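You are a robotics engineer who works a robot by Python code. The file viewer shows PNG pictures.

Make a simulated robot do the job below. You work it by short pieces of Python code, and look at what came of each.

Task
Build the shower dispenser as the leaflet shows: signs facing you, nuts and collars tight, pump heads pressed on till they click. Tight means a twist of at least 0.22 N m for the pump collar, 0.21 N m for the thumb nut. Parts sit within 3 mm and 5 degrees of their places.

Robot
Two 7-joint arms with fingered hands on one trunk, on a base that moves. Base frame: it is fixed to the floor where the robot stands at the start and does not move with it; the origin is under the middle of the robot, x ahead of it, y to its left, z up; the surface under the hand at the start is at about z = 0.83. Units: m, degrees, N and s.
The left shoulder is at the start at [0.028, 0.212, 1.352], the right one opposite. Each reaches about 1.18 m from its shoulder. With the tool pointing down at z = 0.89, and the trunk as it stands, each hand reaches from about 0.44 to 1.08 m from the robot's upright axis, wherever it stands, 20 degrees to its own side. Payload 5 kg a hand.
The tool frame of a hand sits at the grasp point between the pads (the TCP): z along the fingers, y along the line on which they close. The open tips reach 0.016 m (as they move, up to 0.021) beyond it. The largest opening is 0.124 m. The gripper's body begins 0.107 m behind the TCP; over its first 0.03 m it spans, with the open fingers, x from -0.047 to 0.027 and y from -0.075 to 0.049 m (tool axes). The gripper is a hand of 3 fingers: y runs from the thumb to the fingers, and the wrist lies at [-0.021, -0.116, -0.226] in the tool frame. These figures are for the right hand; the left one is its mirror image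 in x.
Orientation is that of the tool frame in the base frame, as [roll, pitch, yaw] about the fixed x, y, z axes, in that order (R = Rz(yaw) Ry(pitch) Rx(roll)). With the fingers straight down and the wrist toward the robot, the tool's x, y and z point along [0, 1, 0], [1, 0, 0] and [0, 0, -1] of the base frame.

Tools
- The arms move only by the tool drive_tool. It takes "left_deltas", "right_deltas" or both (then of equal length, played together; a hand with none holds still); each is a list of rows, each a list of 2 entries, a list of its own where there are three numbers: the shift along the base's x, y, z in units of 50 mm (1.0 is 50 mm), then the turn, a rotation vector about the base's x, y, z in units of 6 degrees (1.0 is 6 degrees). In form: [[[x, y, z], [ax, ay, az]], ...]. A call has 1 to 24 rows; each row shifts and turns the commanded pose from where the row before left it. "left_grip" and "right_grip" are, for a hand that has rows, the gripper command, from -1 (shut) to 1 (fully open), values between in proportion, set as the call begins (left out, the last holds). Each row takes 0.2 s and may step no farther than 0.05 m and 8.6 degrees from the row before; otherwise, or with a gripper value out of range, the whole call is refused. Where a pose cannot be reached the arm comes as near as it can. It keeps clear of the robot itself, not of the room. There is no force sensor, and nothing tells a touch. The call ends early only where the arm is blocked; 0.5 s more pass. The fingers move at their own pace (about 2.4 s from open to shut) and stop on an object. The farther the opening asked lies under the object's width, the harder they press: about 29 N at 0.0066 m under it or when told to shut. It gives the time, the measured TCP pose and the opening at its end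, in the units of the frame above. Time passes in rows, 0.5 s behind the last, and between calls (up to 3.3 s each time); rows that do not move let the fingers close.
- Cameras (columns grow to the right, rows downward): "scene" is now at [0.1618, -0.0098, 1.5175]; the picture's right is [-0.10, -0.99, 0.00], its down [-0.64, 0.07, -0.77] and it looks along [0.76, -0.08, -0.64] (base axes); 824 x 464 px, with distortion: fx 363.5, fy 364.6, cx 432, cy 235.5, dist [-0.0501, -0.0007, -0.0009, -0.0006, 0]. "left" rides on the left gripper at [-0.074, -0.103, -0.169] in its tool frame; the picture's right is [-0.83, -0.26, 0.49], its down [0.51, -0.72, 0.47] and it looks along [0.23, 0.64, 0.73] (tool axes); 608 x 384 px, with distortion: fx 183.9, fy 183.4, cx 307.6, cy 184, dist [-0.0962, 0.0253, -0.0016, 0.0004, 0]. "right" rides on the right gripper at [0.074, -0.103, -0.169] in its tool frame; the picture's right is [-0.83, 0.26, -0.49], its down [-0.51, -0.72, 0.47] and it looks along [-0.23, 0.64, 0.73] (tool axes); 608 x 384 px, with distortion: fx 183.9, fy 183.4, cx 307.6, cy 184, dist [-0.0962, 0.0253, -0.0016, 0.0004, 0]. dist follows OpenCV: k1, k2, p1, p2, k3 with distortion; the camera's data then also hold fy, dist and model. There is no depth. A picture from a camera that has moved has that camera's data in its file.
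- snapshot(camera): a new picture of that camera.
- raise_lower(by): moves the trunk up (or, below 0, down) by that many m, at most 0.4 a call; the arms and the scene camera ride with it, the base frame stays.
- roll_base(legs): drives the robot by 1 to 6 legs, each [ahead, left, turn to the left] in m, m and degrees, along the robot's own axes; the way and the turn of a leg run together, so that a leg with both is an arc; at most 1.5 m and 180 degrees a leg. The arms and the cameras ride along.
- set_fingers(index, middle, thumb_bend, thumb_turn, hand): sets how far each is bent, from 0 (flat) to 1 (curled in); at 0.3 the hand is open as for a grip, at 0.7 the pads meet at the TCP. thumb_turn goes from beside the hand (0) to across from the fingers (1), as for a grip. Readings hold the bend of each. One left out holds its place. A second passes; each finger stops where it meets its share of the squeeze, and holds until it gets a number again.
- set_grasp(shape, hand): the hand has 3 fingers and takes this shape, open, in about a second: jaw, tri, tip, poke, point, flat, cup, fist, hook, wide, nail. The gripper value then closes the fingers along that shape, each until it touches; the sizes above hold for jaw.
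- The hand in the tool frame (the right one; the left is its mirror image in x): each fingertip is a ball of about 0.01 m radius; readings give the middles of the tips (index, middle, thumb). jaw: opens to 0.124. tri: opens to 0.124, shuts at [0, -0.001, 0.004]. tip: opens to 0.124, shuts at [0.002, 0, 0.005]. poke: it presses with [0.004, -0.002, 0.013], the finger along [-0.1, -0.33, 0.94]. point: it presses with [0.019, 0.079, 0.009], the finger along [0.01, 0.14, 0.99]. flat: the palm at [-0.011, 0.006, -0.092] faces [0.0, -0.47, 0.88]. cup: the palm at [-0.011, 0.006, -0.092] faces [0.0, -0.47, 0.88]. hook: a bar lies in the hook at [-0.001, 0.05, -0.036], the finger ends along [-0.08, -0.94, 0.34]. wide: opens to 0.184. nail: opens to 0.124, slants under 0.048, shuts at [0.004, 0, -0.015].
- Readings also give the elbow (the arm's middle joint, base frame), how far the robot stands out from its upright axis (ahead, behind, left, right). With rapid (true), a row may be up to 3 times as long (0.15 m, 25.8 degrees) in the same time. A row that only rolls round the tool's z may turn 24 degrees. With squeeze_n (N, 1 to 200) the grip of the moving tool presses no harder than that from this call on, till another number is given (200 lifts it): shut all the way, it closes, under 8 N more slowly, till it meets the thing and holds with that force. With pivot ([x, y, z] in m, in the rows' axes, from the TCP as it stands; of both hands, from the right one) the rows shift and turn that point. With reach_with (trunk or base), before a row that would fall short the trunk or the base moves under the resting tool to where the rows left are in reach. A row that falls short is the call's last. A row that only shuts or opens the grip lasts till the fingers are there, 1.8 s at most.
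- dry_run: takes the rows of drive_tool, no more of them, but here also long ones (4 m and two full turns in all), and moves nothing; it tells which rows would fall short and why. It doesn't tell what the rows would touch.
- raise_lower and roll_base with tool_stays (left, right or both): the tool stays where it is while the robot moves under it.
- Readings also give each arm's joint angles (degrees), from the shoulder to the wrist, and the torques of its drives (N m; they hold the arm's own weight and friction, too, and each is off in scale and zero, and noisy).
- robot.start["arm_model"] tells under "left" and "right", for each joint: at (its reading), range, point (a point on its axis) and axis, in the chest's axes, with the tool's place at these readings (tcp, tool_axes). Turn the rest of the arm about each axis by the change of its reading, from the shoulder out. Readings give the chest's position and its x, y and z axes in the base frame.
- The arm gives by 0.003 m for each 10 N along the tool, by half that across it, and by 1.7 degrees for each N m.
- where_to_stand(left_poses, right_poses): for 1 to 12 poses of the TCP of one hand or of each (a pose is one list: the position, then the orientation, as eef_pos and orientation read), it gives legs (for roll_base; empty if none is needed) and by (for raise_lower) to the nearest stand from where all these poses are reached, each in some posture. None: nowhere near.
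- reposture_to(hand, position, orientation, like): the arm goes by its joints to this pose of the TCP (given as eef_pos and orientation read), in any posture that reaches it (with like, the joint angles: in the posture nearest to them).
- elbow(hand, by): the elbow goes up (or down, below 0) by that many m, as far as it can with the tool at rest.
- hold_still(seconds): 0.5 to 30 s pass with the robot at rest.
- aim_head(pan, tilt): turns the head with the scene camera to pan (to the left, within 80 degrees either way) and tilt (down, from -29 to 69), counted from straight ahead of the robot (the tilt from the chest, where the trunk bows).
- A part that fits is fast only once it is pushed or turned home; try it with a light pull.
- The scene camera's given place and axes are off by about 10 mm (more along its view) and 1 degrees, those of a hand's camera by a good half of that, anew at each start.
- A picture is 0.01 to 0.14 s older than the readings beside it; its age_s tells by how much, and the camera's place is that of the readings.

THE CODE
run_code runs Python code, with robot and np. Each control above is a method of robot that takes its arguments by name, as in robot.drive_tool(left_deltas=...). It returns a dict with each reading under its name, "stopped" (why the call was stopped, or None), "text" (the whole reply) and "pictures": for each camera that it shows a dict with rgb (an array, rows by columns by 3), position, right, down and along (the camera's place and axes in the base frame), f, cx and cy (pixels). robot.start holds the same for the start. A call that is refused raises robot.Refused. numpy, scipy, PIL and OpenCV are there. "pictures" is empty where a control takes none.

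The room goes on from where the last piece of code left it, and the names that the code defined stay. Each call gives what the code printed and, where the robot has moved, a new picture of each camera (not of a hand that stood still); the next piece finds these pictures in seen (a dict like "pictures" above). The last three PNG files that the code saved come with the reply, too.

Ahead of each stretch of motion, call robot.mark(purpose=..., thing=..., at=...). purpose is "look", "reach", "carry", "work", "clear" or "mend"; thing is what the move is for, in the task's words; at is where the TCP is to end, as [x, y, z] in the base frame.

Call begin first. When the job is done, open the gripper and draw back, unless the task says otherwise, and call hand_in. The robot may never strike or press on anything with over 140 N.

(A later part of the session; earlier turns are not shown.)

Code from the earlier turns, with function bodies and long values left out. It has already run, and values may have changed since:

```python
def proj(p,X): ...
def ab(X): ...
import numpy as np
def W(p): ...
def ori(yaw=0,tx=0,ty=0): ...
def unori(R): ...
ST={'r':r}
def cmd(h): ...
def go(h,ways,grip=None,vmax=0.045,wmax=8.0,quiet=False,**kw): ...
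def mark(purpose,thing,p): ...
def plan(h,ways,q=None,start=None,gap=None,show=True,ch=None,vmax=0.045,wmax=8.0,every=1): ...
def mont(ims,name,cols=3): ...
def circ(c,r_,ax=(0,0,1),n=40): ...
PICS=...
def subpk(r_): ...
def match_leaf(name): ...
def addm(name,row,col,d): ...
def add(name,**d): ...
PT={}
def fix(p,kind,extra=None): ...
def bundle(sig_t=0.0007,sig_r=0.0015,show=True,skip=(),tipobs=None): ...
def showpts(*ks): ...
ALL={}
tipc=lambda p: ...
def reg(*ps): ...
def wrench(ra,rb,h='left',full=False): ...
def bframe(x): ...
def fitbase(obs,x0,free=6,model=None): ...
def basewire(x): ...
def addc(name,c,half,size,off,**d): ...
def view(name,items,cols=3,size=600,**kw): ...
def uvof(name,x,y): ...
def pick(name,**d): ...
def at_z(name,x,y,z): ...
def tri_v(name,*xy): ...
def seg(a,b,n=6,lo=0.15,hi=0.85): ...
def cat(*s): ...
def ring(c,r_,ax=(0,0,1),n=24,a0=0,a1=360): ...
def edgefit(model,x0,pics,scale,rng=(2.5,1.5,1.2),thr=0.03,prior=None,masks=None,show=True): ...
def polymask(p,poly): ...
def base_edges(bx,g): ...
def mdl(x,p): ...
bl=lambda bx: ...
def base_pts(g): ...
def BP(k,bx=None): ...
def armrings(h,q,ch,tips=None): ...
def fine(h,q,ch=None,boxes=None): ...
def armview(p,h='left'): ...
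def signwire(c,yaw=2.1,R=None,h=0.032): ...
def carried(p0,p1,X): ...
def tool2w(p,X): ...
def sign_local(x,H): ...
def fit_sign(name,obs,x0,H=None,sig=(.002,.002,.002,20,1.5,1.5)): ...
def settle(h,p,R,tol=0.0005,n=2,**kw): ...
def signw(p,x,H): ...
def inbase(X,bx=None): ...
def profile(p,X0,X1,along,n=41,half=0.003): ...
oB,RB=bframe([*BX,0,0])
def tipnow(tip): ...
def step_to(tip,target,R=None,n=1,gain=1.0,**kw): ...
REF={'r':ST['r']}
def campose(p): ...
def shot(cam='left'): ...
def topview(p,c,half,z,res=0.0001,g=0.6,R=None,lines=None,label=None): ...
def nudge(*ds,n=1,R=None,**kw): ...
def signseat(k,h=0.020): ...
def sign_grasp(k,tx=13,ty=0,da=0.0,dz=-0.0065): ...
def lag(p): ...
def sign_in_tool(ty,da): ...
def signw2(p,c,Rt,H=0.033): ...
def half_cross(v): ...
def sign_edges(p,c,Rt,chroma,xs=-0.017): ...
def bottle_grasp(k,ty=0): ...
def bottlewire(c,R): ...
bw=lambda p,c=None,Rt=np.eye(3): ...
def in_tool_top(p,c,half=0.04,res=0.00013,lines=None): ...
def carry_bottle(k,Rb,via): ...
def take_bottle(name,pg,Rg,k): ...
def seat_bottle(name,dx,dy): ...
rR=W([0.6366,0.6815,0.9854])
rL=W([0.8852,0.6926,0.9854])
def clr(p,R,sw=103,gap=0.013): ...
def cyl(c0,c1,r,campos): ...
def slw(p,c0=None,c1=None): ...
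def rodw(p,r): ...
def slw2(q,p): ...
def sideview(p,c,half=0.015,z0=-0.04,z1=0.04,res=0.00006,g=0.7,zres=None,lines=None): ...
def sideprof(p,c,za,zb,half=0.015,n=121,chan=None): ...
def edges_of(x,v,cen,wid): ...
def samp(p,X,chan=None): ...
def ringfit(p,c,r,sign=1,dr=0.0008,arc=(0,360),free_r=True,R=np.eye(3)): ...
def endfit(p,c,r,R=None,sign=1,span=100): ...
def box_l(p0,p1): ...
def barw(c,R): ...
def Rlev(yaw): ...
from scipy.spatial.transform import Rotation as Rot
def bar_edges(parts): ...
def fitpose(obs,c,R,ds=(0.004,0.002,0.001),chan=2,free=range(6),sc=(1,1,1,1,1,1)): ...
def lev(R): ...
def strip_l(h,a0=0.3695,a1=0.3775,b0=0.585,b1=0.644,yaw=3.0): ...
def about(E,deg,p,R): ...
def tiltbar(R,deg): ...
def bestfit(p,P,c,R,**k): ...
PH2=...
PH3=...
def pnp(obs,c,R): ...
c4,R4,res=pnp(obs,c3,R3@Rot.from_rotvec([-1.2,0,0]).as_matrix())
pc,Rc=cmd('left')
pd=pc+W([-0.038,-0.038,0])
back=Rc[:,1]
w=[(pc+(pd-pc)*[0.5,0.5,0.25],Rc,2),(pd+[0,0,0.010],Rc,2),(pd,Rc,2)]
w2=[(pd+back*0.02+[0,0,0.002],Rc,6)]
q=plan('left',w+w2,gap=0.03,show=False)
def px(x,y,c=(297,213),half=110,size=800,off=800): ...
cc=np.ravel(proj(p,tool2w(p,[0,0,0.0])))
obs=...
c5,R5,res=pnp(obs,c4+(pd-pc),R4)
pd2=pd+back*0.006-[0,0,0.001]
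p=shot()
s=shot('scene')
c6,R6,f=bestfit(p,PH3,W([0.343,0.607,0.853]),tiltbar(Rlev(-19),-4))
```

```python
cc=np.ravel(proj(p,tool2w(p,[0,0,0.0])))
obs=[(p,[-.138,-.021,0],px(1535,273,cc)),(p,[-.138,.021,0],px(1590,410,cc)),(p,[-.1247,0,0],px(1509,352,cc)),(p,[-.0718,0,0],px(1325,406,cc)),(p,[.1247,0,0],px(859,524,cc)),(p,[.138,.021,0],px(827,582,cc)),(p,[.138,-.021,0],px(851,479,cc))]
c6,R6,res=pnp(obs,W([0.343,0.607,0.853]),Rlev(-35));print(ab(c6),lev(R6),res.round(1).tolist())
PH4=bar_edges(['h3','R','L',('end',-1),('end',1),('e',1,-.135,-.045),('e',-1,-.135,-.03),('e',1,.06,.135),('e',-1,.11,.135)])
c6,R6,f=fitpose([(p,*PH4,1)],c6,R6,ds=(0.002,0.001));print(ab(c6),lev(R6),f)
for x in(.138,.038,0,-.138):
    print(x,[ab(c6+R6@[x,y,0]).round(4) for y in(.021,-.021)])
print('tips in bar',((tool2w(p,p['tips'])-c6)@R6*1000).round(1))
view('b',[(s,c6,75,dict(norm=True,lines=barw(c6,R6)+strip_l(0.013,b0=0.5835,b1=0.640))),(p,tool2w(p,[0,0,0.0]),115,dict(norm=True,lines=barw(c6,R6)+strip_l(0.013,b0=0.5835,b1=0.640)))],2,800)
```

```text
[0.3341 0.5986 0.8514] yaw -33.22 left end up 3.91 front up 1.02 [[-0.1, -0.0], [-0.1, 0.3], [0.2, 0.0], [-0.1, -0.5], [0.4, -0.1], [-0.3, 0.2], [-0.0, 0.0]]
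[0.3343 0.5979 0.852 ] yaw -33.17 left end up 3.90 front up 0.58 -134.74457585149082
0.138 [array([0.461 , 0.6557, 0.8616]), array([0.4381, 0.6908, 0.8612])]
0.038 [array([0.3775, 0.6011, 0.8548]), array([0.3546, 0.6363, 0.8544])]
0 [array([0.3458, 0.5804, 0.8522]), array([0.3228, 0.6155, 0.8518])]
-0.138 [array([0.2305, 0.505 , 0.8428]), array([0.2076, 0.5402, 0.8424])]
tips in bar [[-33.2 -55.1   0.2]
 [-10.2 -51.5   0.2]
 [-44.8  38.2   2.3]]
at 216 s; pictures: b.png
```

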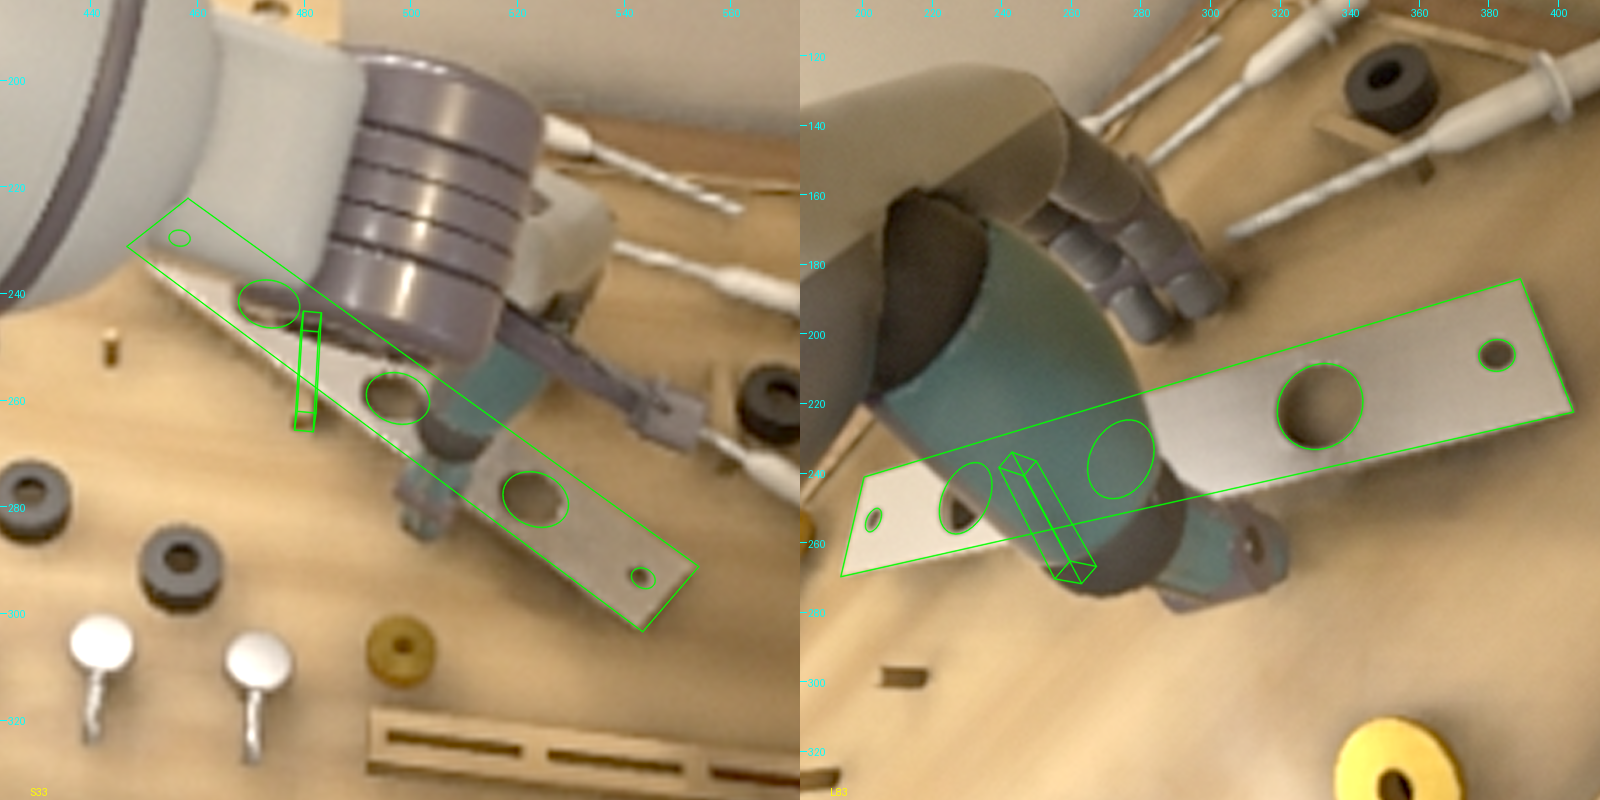

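```python
Rj=ori(-33.2,0,-3.9)
gJ=np.array([0.002,-0.0022,0.004])
pj=c6+R6@[0,0,-0.002]-Rj@gJ+W([-0.0008,0.002,0])-[0,0,0.0003]
pc,Rc=cmd('left')
w=[((pc+pj)/2+[0,0,0.004],ori(-27,0,-2.5),2),(pj,Rj,2)]
q=plan('left',w,gap=0.06,show=False);print(fine('left',q))
mark('reach','silver bar',pj)
go('left',w,grip=-0.02);REF['r']=ST['r']
p=shot();c7,R7,f=fitpose([(p,*PH2,1)],c6,R6,ds=(0.002,0.001));print(lag(p),ab(c7),lev(R7),f)
print('tips in bar',((tool2w(p,p['tips'])-c7)@R7*1000).round(1),'z',tool2w(p,p['tips'])[:,2])
view('a',[(p,tool2w(p,[0,0,0.0]),125,dict(norm=True,lines=barw(c7,R7)+[circ(tool2w(p,t),0.01,p['along']) for t in p['tips']]))],1,900)
```

```text
rows 4 worst (0.018, 'leaflet', 'fore') joint margin 28 q end [ 100.   22. -119.   97.   40.  -41.   67.]
[(0.022, 'leaflet', 'fore'), (0.101, 'desk', 'hand'), (0.141, 'upshelf', 'fore')]
t 217.3 stop None | left tcp [0.3301 0.5988 0.8542] ori [-33.3  -0.6  -3.9] gap 0.0605 sw 109 q [  99.2   22.7 -118.5   97.2   39.1  -40.8   67.6] tq [39.42, -1.11, 17.15, 0.87, -0.46, -0.33, 0.36] (0.018, 'leaflet', 'fore')
   err mm [-0.4 -1.8  0.7] deg [-0.5  -0.33 -0.14]
[-1.5 -1.3  1.3] [0.3348 0.5976 0.852 ] yaw -33.21 left end up 3.79 front up 0.95 -123.31191778834771
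tips in bar [[-12.2 -44.6  -0.5]
 [ 11.  -44.5  -0.9]
 [ -3.2  36.2  -0.4]] z [0.8499 0.851  0.8519]
at 217 s; pictures: scene, left, a.png
```

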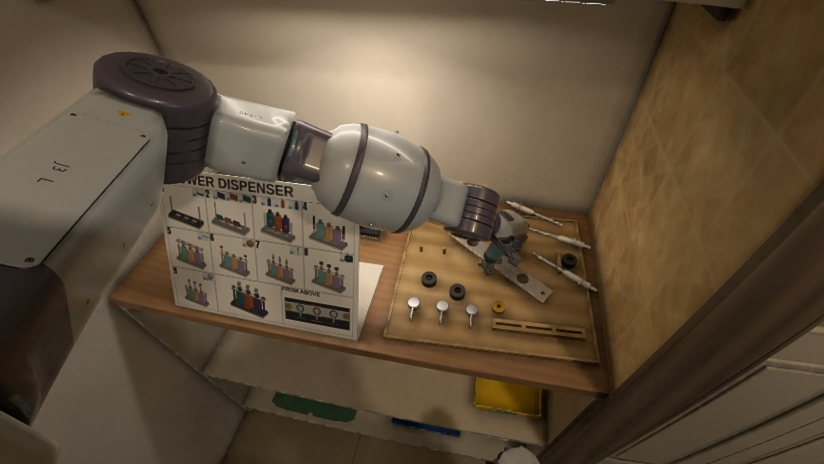

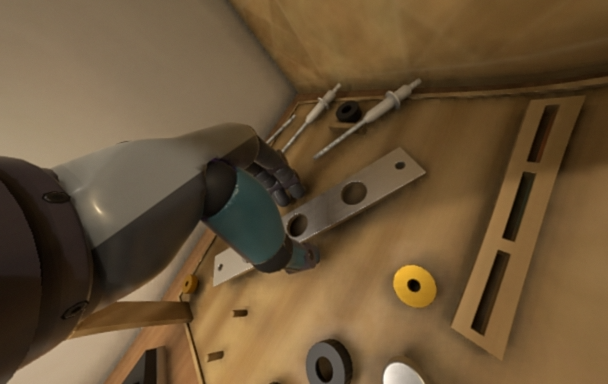

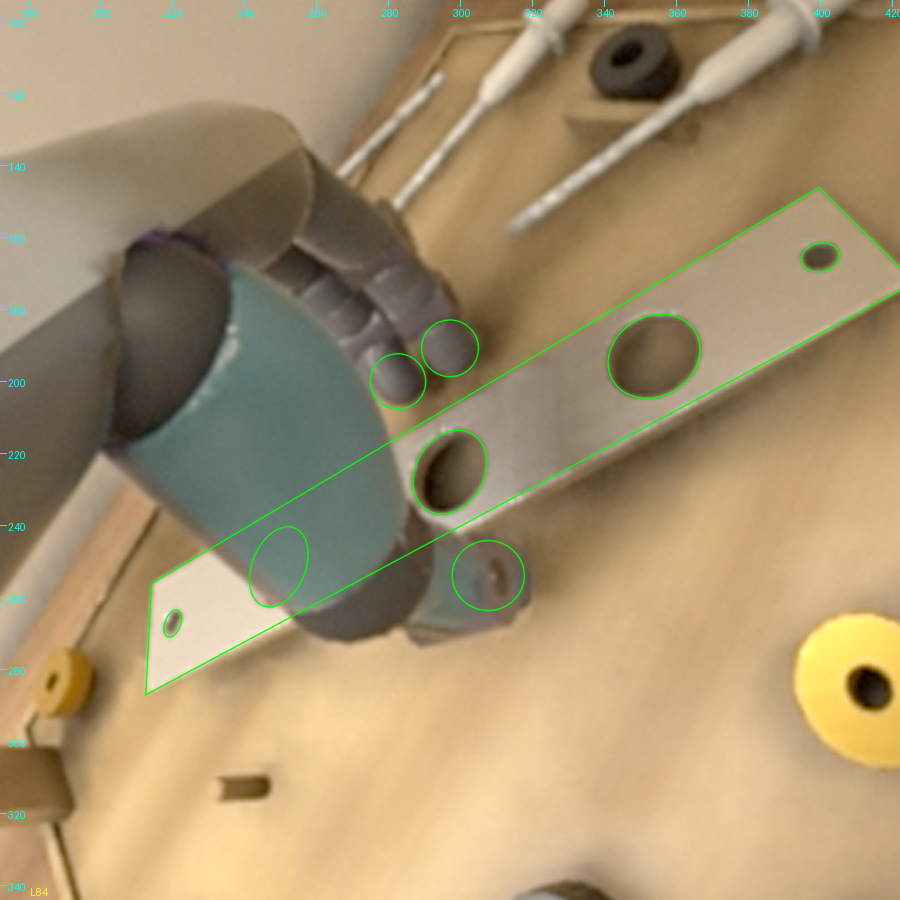

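```python
print(p['tips'])
pj=pj+R7@np.array([0.0015,0.0032,-0.0012])
go('left',[(pj,Rj,1),(pj,Rj,4)],grip=-1,squeeze_n=12)
p=shot();c7,R7,f=fitpose([(p,*PH2,1)],c7,R7,ds=(0.002,0.001));print(lag(p),ab(c7),lev(R7),f)
tb=((tool2w(p,p['tips'])-c7)@R7*1000);print('tips in bar',tb.round(1))
if 0.035<ST['r']['left_finger_gap']<0.046 and np.abs(tb[:,2]+2).max()<3:
    mark('carry','silver bar',W([0.76,0.685,0.972]))
    go('left',[(pj+[0,0,0.006],Rj,1),(pj+[0,0,0.02],Rj,2)])
    p=shot();c7,R7,f=bestfit(p,PH2,c7+[0,0,0.019],R7);print(lag(p),ab(c7),lev(R7),f,wrench(REF['r'],ST['r']))
    print('tips in bar',((tool2w(p,p['tips'])-c7)@R7*1000).round(1))
view('a',[(p,tool2w(p,[0,0,0.0]),125,dict(norm=True,lines=barw(c7,R7)+[circ(tool2w(p,t),0.01,p['along']) for t in p['tips']]))],1,900)
```

```text
[[-0.0085  0.04    0.0048]
 [ 0.0147  0.0399  0.0052]
 [ 0.0004 -0.0408  0.0026]]
t 218.8 stop None | left tcp [0.3333 0.5984 0.8554] ori [-33.2  -0.6  -3.9] gap 0.039 sw 109 q [  99.2   23.2 -118.5   97.6   38.9  -40.9   67.6] tq [37.32, -1.57, 15.9, 2.54, -0.22, -0.5, 0.31] (0.017, 'leaflet', 'fore')
   err mm [-0.3 -0.4  2.9] deg [-0.5  -0.33 -0.04]
[-0.7 -1.9  2.4] [0.3353 0.5955 0.8517] yaw -32.99 left end up 3.76 front up 1.06 -124.10489309491462
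tips in bar [[ -9.9 -29.3  -1.1]
 [ 14.6 -29.7  -1.1]
 [ -0.8  31.9  -1.5]]
t 219.8 stop None | left tcp [0.3344 0.5986 0.8724] ori [-33.1  -0.2  -3.9] gap 0.037 sw 110 q [ 101.4   23.4 -118.8   99.1   40.8  -41.6   67.5] tq [42.02, -2.28, 19.87, 0.92, -0.81, 0.07, 0.4] (0.03, 'leaflet', 'fore')
   err mm [ 0.7 -0.2 -0.1] deg [-0.17 -0.11  0.09]
[-1.1 -3.4  0.5] [0.3341 0.5945 0.8703] yaw -32.20 left end up 4.11 front up 1.16 -122.29074879101977 [-1.2  0.7  3.7]
tips in bar [[ -9.6 -27.6  -0.7]
 [ 14.4 -27.7  -0.6]
 [ -0.9  29.5  -0.5]]
at 220 s; pictures: scene, left, a.png
```

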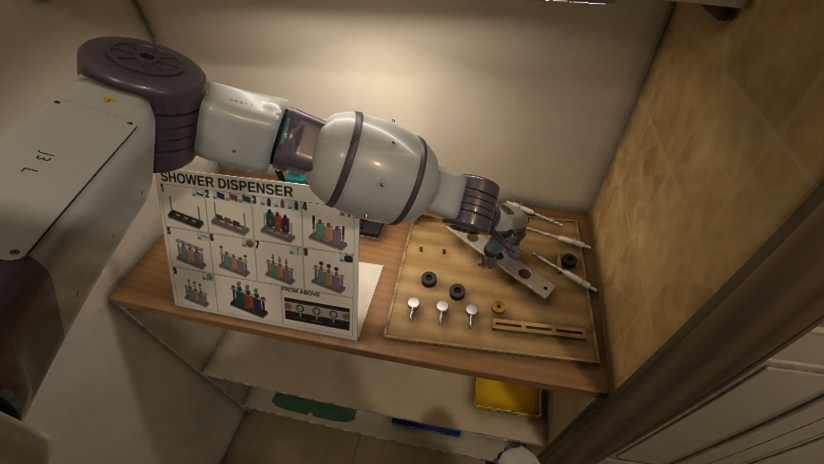

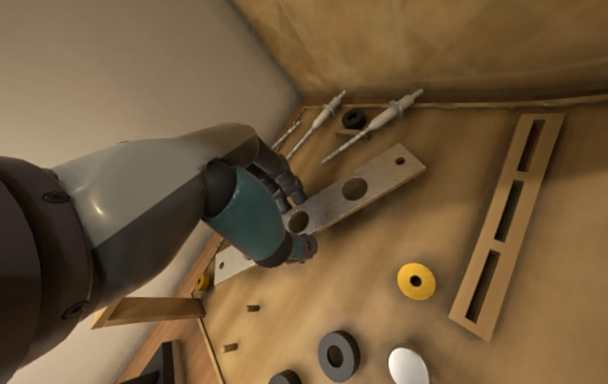

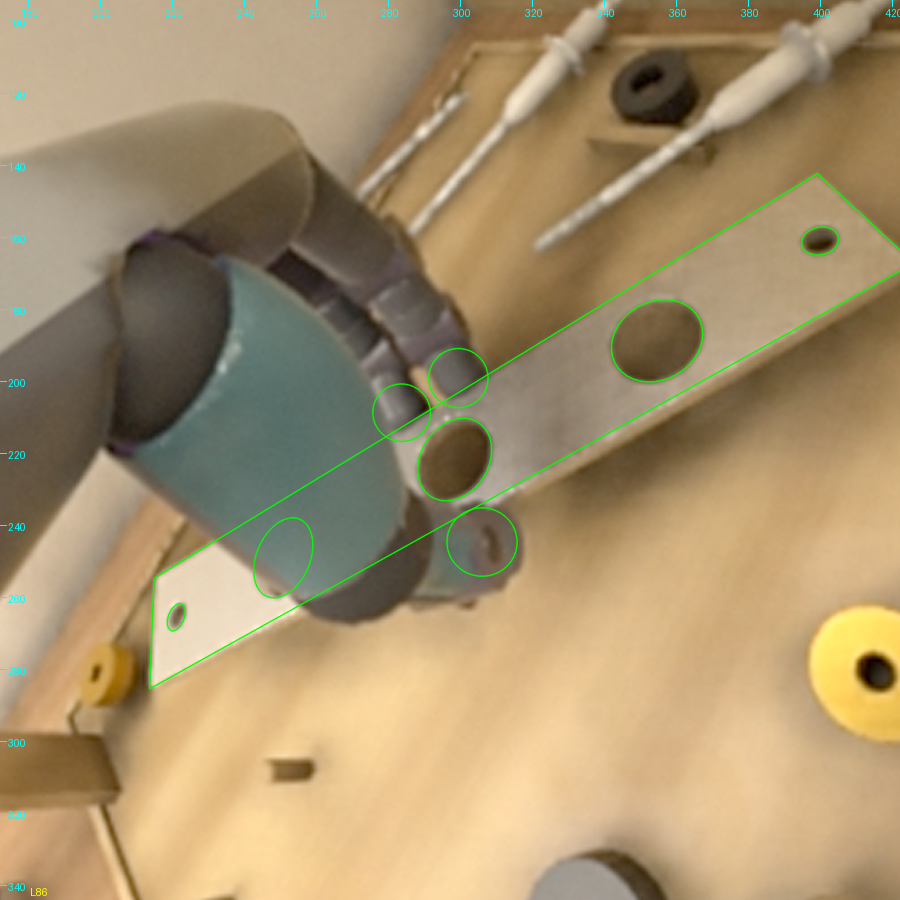

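```python
def intool(p,c,R): return (c-p['pose'][0])@p['pose'][1],p['pose'][1].T@R
ct,Rt=intool(p,c7,R7);print(ct*1000,Rot.from_matrix(Rt@np.diag([1,-1,-1.])).as_rotvec(degrees=True))
p=shot();c7,R7,f=fitpose([(p,*PH2,1)],c7,R7,ds=(0.002,0.001));ct2,Rt2=intool(p,c7,R7);print(ct2*1000,Rot.from_matrix(Rt2@np.diag([1,-1,-1.])).as_rotvec(degrees=True))
assert abs(ct2[2]-ct[2])<0.0012
# the fit reads the roll about 1 degree low
Rt3=Rt2@Rot.from_rotvec(np.radians([1.0,0,0])).as_matrix()
Rf=RB@Rt3.T;print(unori(Rf))
cF=(rR+rL)/2+W([-0.0005,0.001,0]);cF[2]=0.999
pf=cF-Rf@ct2
w=[(W([0.345,0.592,0.92]),ori(-22,0,-2)),(W([0.38,0.595,0.985]),ori(-8,0,-0.5)),(W([0.47,0.615,1.02]),Rf),(pf+W([-0.06,-0.025,0.022]),Rf),(pf+[0,0,0.012],Rf,2),(pf,Rf,2)]
q=plan('left',w,gap=0.04,every=3,vmax=0.04)
go('left',w,vmax=0.04);REF['r']=ST['r']
p=shot();s=shot('scene');print(lag(p))
c8=tool2w(p,ct2);R8=p['pose'][1]@Rt2
view('a',[(p,tool2w(p,[0,0,0.0]),125,dict(norm=True,lines=barw(c8,R8))),(s,c8,70,dict(norm=True,lines=barw(c8,R8)))],2,900)
```

```text
[ 0.698  -1.6646  2.7597] [ 1.5147  0.1364 -0.9489]
[ 0.7002 -1.6682  2.7677] [ 1.5938  0.1015 -0.9275]
[-3.4904 -2.5945  0.0724]
0 [0.339 0.595 0.896] elb [0.77 0.36 1.33] sw 108 lim j3 30 (0.045, 'leaflet', 'fore') self 0.29
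3 [0.38  0.595 0.985] elb [0.81 0.35 1.37] sw 106 lim j3 35 (0.087, 'upshelf', 'fore') self 0.30
6 [0.47  0.615 1.02 ] elb [0.87 0.3  1.38] sw 106 lim j4 33 (0.085, 'upshelf', 'fore') self 0.32
9 [0.585 0.64  1.022] elb [0.93 0.25 1.39] sw 106 lim j3 32 (0.056, 'leaflet', 'hand') self 0.34
12 [0.7   0.665 1.024] elb [0.97 0.2  1.39] sw 107 lim j3 29 (0.063, 'upshelf', 'wrist') self 0.35
15 [0.76  0.69  1.008] elb [0.97 0.19 1.38] sw 109 lim j3 28 (0.068, 'back', 'tip') self 0.35
16 [0.76  0.69  1.002] elb [0.97 0.2  1.38] sw 109 lim j3 28 (0.068, 'back', 'tip') self 0.35
rows 17 worst (0.045, 'leaflet', 'fore') joint margin 28 q end [ 113.   56. -119.   93.   64.  -36.   47.]
t 223.7 stop None | left tcp [0.7596 0.6877 1.0015] ori [-3.4 -2.6  0.1] gap 0.0372 sw 109 q [ 112.8   56.4 -118.9   93.5   63.7  -36.4   47.8] tq [37.8, -7.24, 21.12, -0.97, -0.69, 0.7, 0.44] (0.071, 'back', 'tip')
   err mm [-0.  -1.8 -0.3] deg [-0.   -0.03  0.09]
[-0.  -1.7 -0.1]
at 224 s; pictures: scene, left, a.png
```

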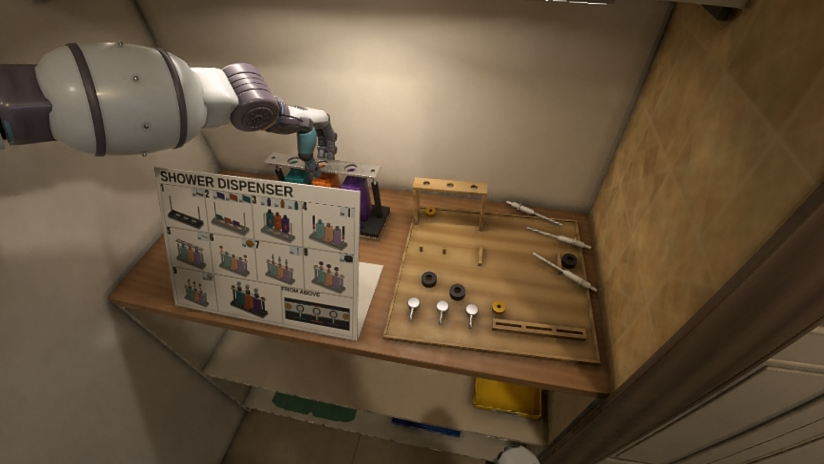

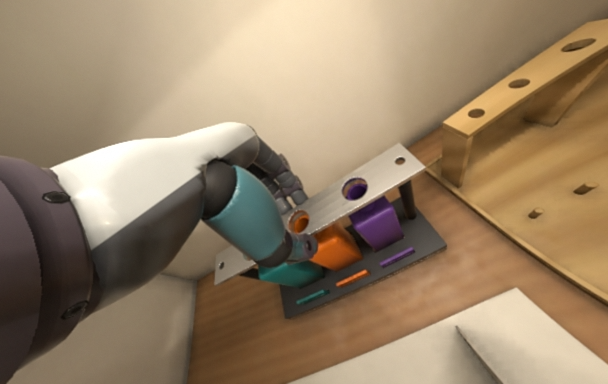

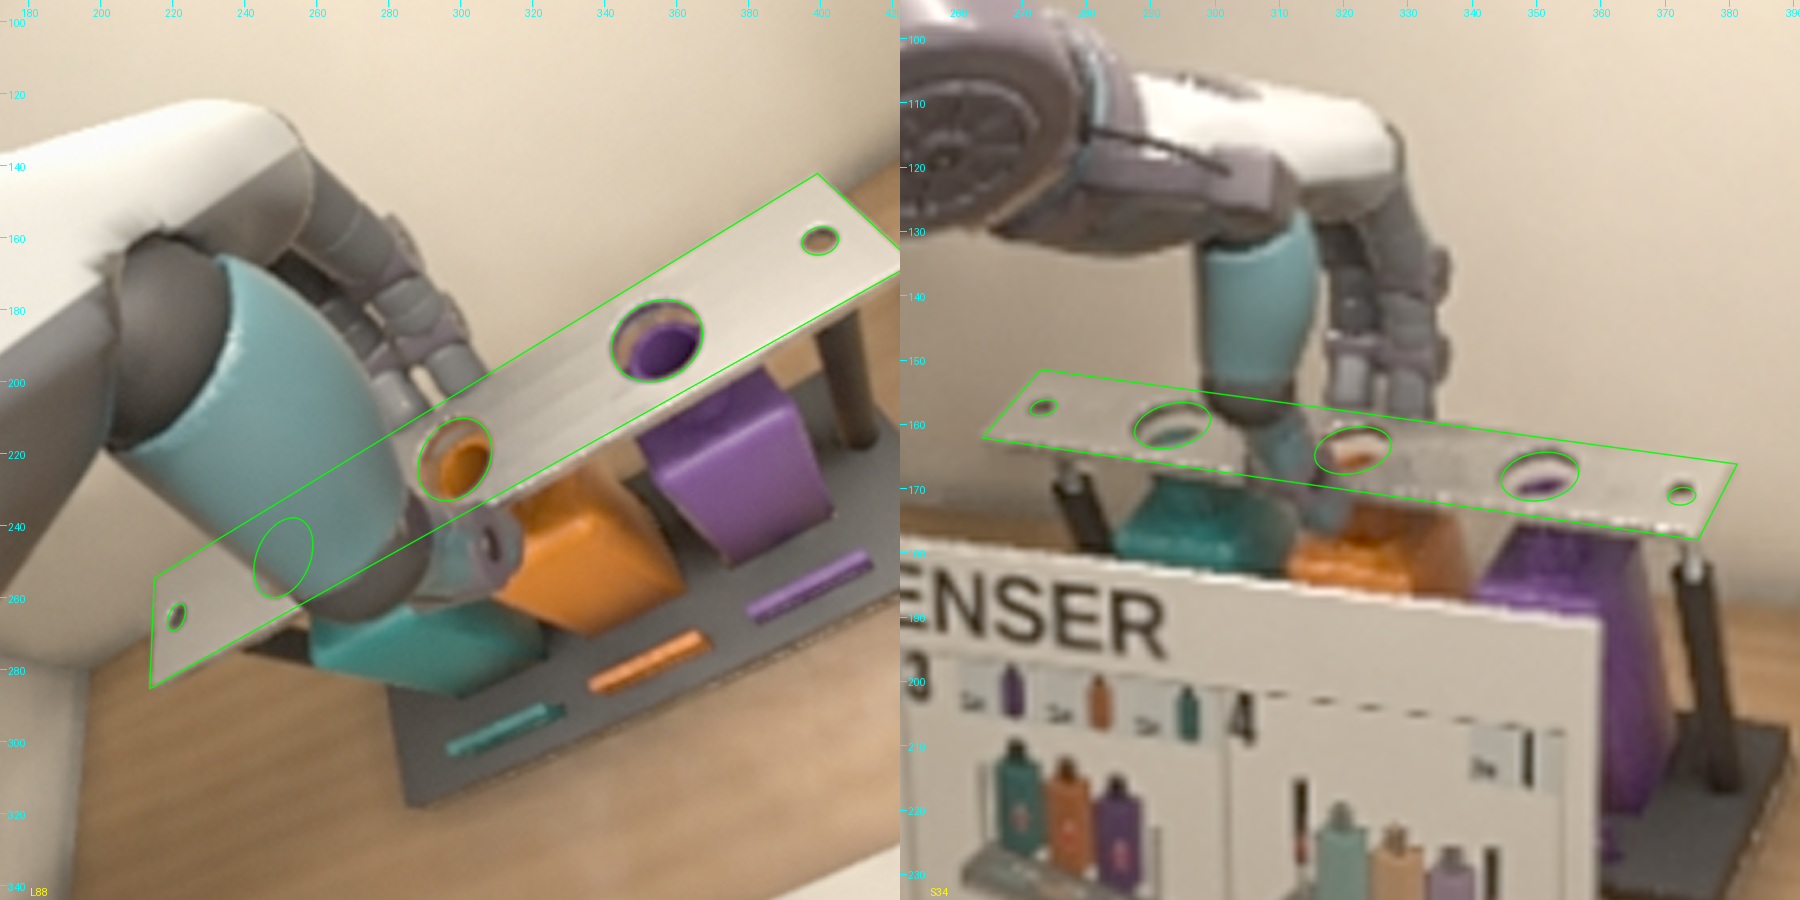

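```python
def barcheck(p,s=None,zn=0.989):
    c8,R8,f=fitpose([(p,*PH5,1)],tool2w(p,ct2),p['pose'][1]@Rt2,ds=(0.001,),chan=1)
    print('bar',ab(c8).round(4),lev(R8),'intool',(intool(p,c8,R8)[0]*1000).round(1),round(f,1))
    ims=[]
    for k,x in(('p1',-.0718),('p2',0)):
        h=c8+R8[:,0]*x;hz=h.copy();hz[2]=zn
        ims.append(topview(p,hz,(0.022,0.022),zn,res=0.00008,lines=[circ(hz,0.0088),circ(hz,0.012),(circ(hz,0.0136),(255,255,0))],label=p['name']+k))
    for x in(-.1247,.1247):
        h=c8+R8[:,0]*x;h[2]=0.9854;ims.append(sideview(p,h,z0=-0.11,z1=0.022,half=0.02,res=0.00012,zres=0.00024))
        if s is not None: ims.append(sideview(s,h,z0=-0.11,z1=0.022,half=0.02,res=0.00012,zres=0.00024))
    mont(ims[:2],'a.png',2);mont(ims[2:],'b.png',4);return c8,R8
PH5=bar_edges(['h3','h2','R','L',('end',-1),('end',1),('e',1,-.135,-.03),('e',-1,-.135,-.03),('e',1,.11,.135),('e',-1,.09,.135)])
c8,R8=barcheck(p,s);print((intool(p,c8,R8)[1]@Rt2.T).round(3))
print(ab(tool2w(p,ct2)),lev(p['pose'][1]@Rt2))
```

```text
bar [0.7603 0.6865 0.9985] yaw -2.56 left end up -0.09 front up -0.62 intool [ 0.6 -1.6  3.2] -115.8
[[ 1.    -0.    -0.003]
 [ 0.     1.    -0.007]
 [ 0.003  0.007  1.   ]]
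[0.7604 0.6864 0.9989] yaw -2.54 left end up 0.06 front up -1.02
at 224 s; pictures: a.png, b.png
```

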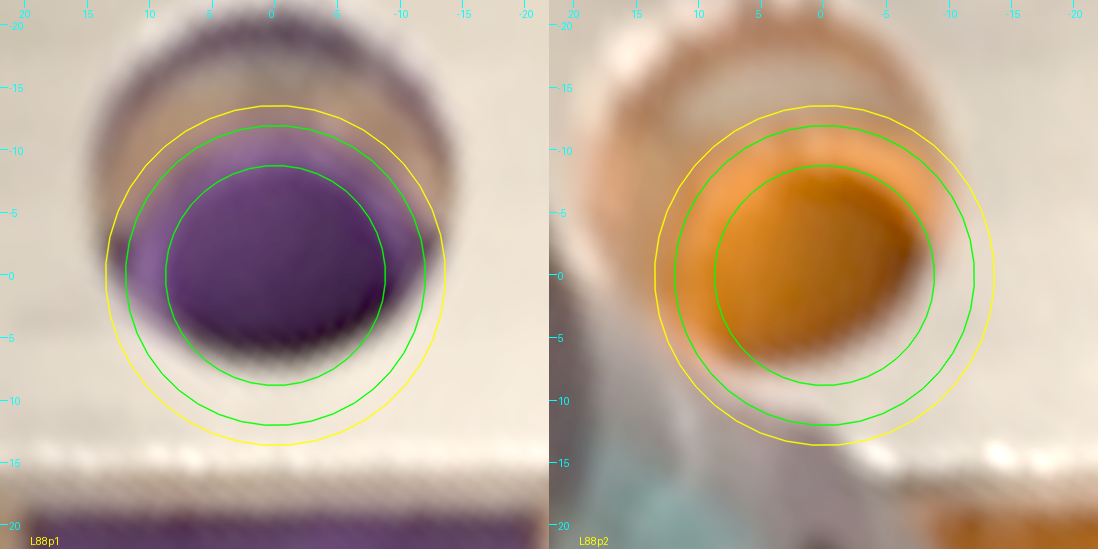

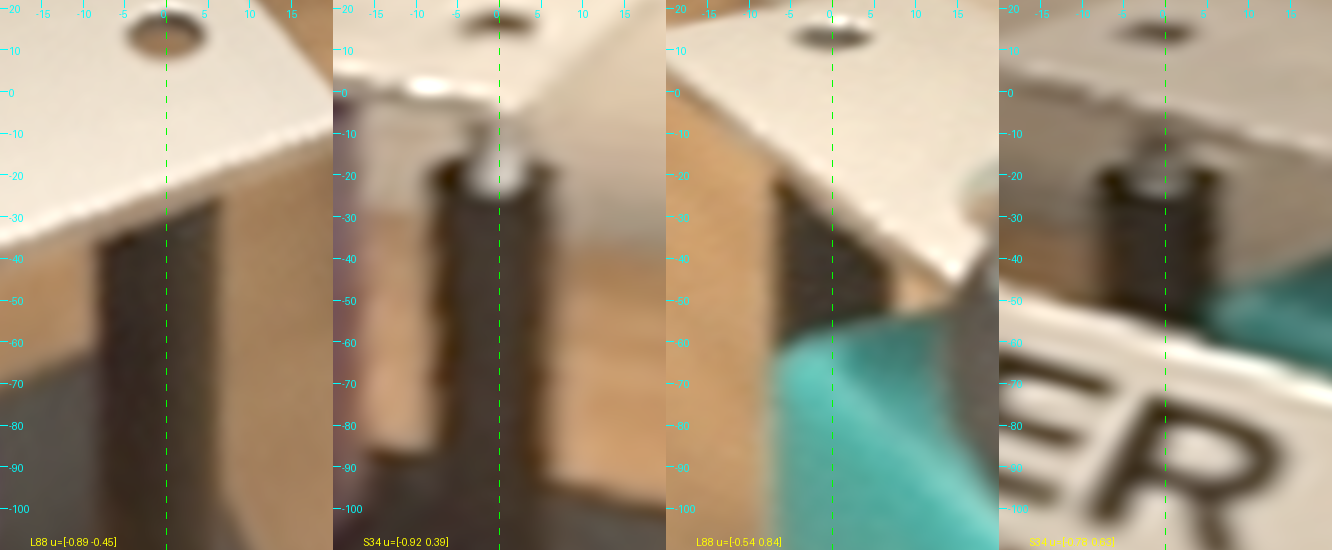

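```python
nudge((0.4,-0.4,-4,1),(0,0,-10,3))
p=shot();s=shot('scene');print(lag(p))
c8,R8=barcheck(p,s)
view('c',[(p,tool2w(p,[0,0,0.0]),125,dict(norm=True)),(s,c8,70,dict(norm=True))],2,900)
```

```text
t 224.9 off cmd mm [ 0.5  0.9 -0.2] F [ 0.5 -0.5  0.7] gap 0.0372 tq [-1.59, -0.54, 0.68, 0.4]
[-0.4 -2.6 -0.2]
bar [0.7598 0.686  0.9843] yaw -2.35 left end up 0.15 front up -1.61 intool [ 0.2 -1.5  3.3] -94.2
at 225 s; pictures: scene, left, a.png, b.png, c.png
```

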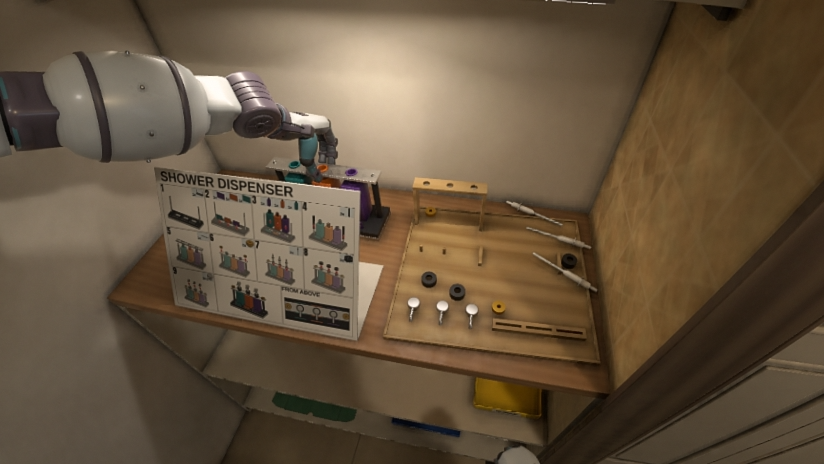

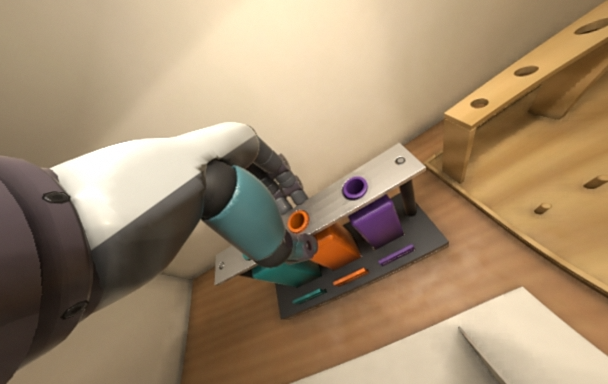

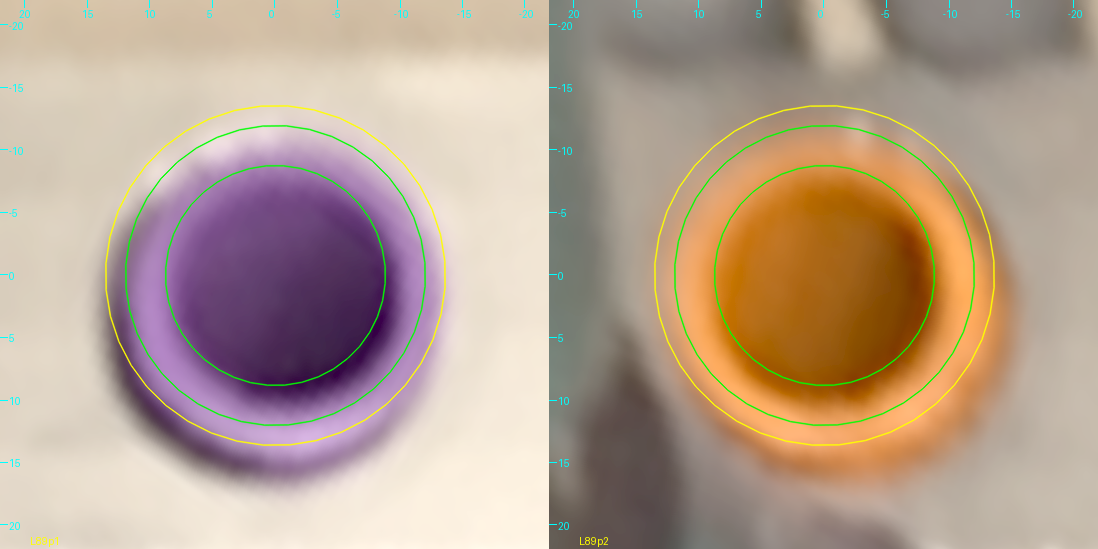

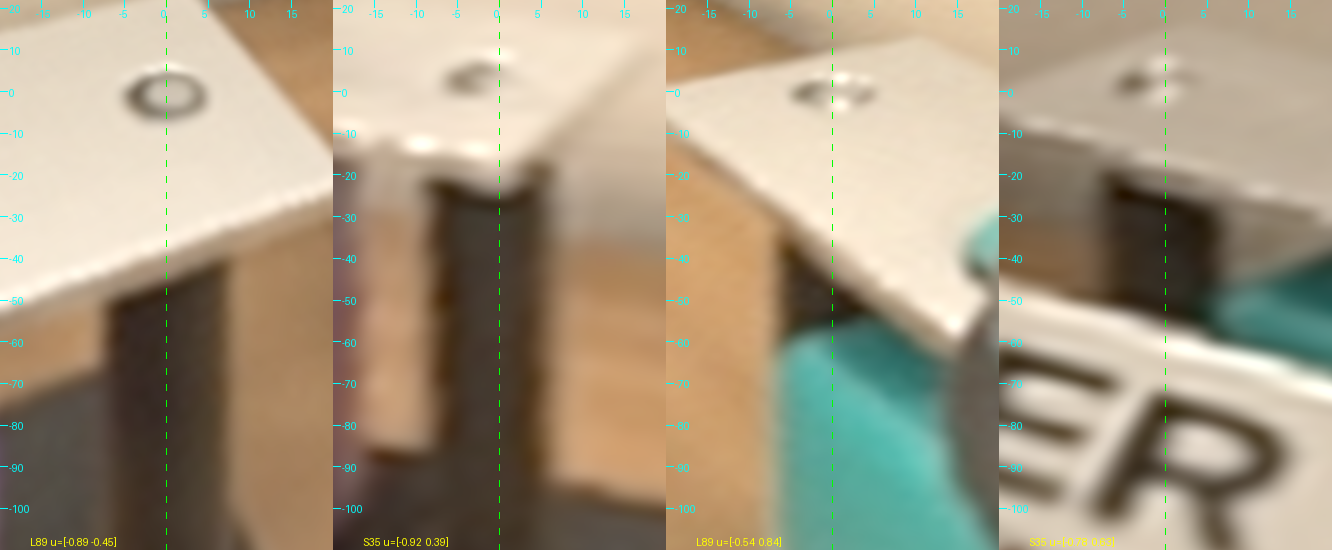

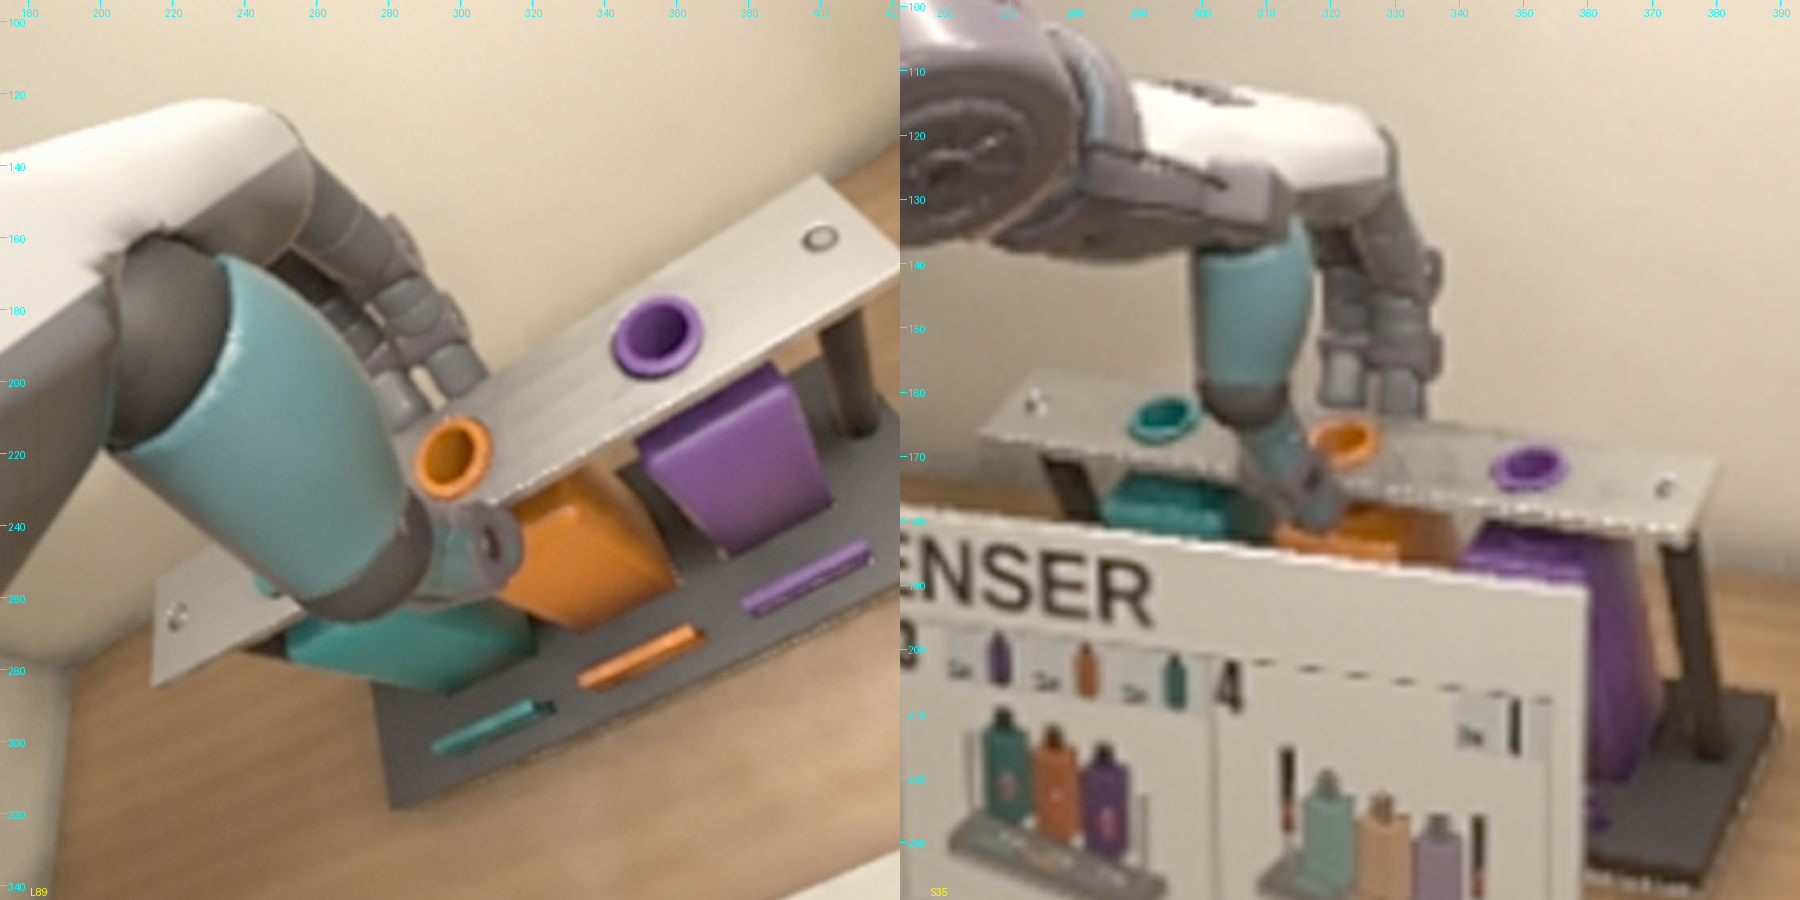

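```python
nudge((-0.3,0.3,-9,2),(0,0,-4.5,2))
F=wrench(REF['r'],ST['r'])
mark('clear','silver bar',cmd('left')[0]+[0,0,0.06])
nudge((0,0,0),grip=-0.1)
pc,Rc=cmd('left')
go('left',[(pc+[0,0,0.035],Rc,1),(pc+W([-0.02,-0.012,0.058]),Rc,1)],quiet=True)
p=shot();s=shot('scene')
cS_=(rR+rL)/2;cS_[2]=0.9665
c9,R9,f=fitpose([(p,*bar_edges([('end',-1),('e',1,-.135,-.0),('e',-1,-.135,-.03),('end',1)]),1)],cS_,RB,ds=(0.002,0.001),chan=1);print(ab(c9),lev(R9),f)
view('a',[(p,cS_,110,dict(norm=True,lines=barw(cS_,RB))),(s,cS_,70,dict(norm=True,lines=barw(cS_,RB)))],2,900)
```

```text
t 226.0 off cmd mm [-0.2  1.1 -0.3] F [ 0.4 -1.1  1.8] gap 0.0372 tq [-1.15, -0.66, 0.67, 0.53]
  t 227.4 off cmd mm [0.  1.9 2. ] F [ 0.6 -1.7  0.8] gap 0.0536 tq [-1.05, -0.52, 0.53, 0.39]
[0.7599 0.6886 0.9693] yaw -2.54 left end up 0.36 front up -4.10 -47.551570636147446
at 228 s; pictures: scene, left, a.png
```

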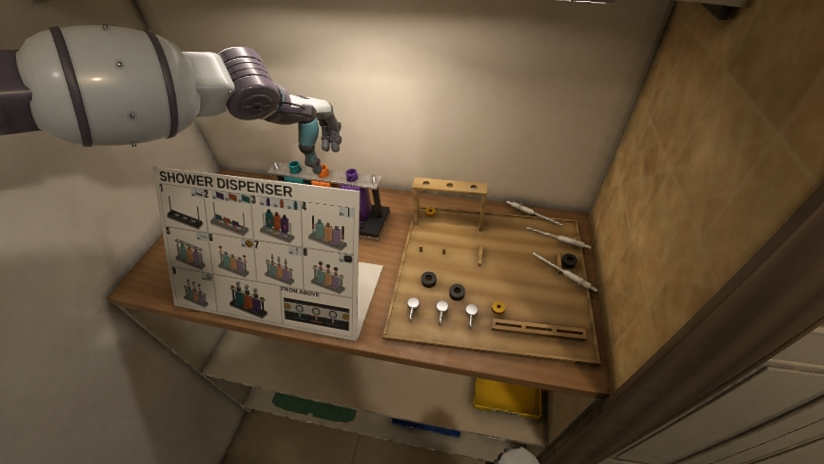

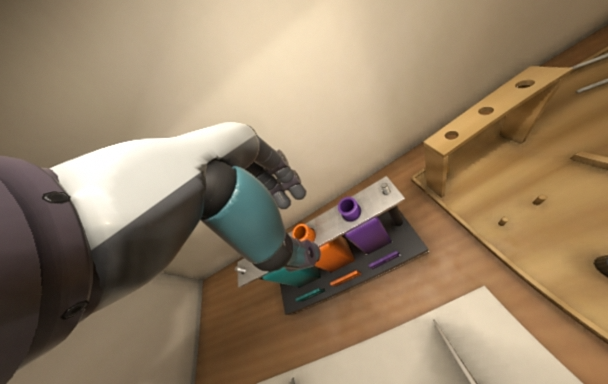

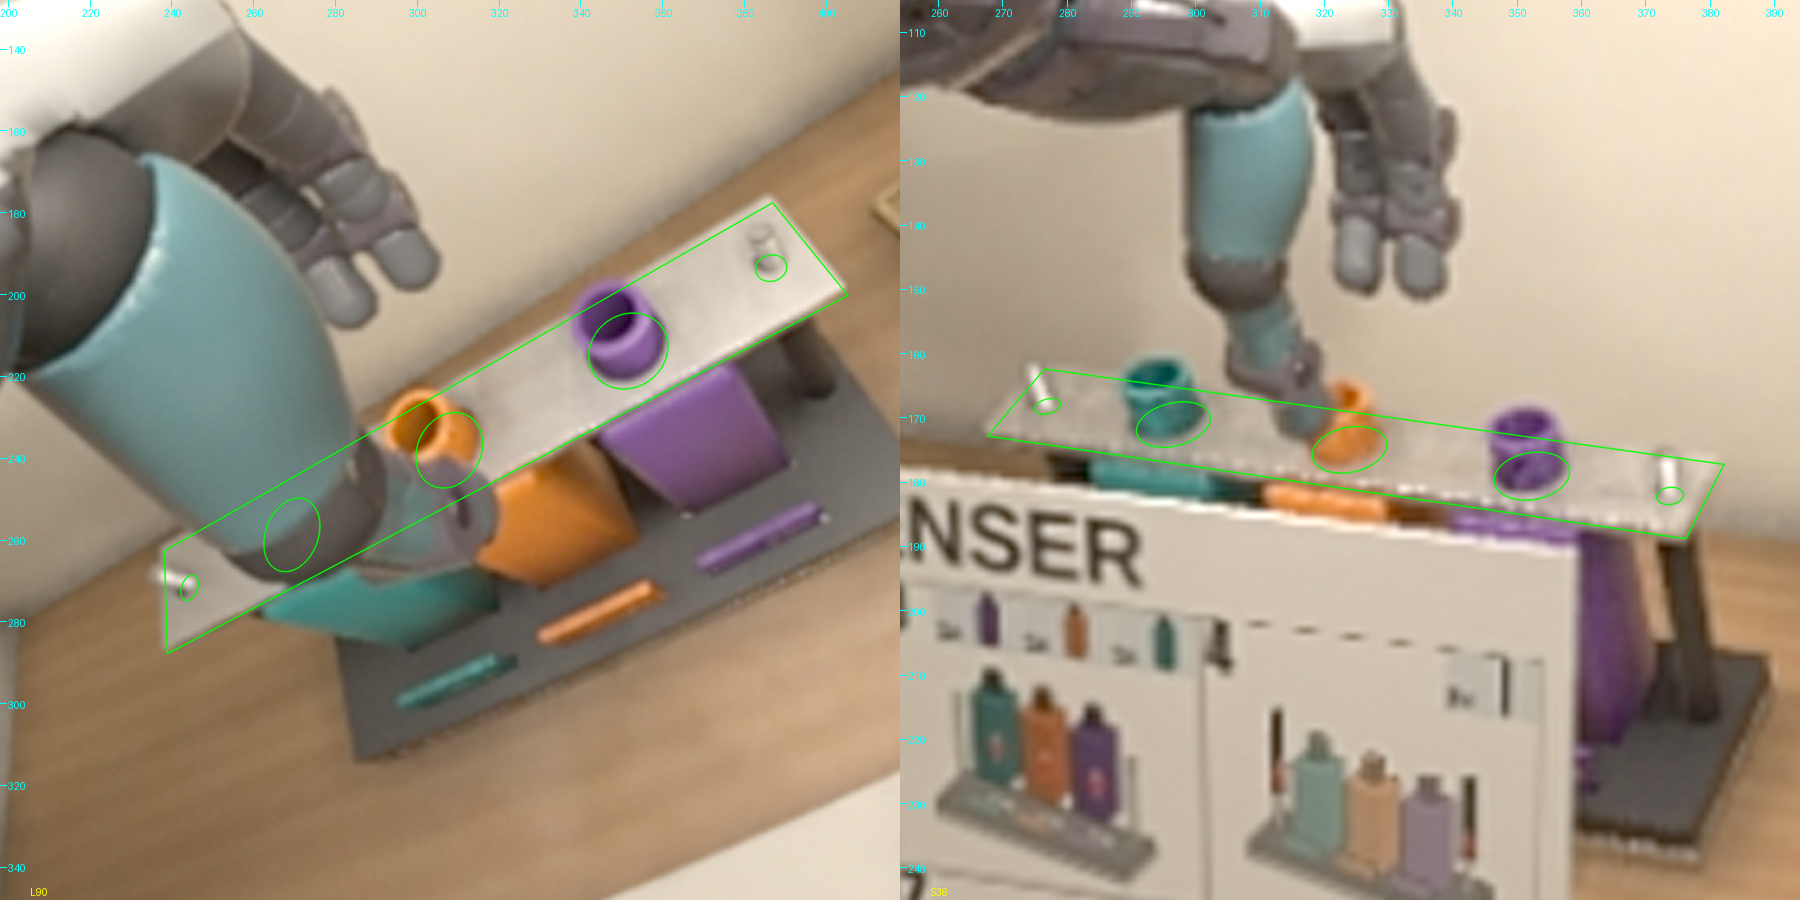

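```python
view('a',[(ALL['L82'],PT['nutF'],28,dict(norm=True)),(ALL['L76'],PT['nutF'],35,dict(norm=True)),(ALL['L86'],PT['nutB'],18,dict(norm=True)),(ALL['L53'],PT['nutB'],18,dict(norm=True)),(ALL['L82'],PT['col2'],28,dict(norm=True)),(ALL['L82'],PT['head3'],32,dict(norm=True)),(ALL['L67'],W([0.168,0.635,0.85]),50,dict(norm=True)),(ALL['S33'],PT['nutF'],14,dict(norm=True))],4,450)
lf=[n for n in PICS if n[0]=='S'];print(lf)
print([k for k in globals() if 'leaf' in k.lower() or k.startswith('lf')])
```

```text
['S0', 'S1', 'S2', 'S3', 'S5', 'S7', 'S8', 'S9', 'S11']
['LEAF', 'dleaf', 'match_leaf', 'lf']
at 228 s; pictures: a.png
```

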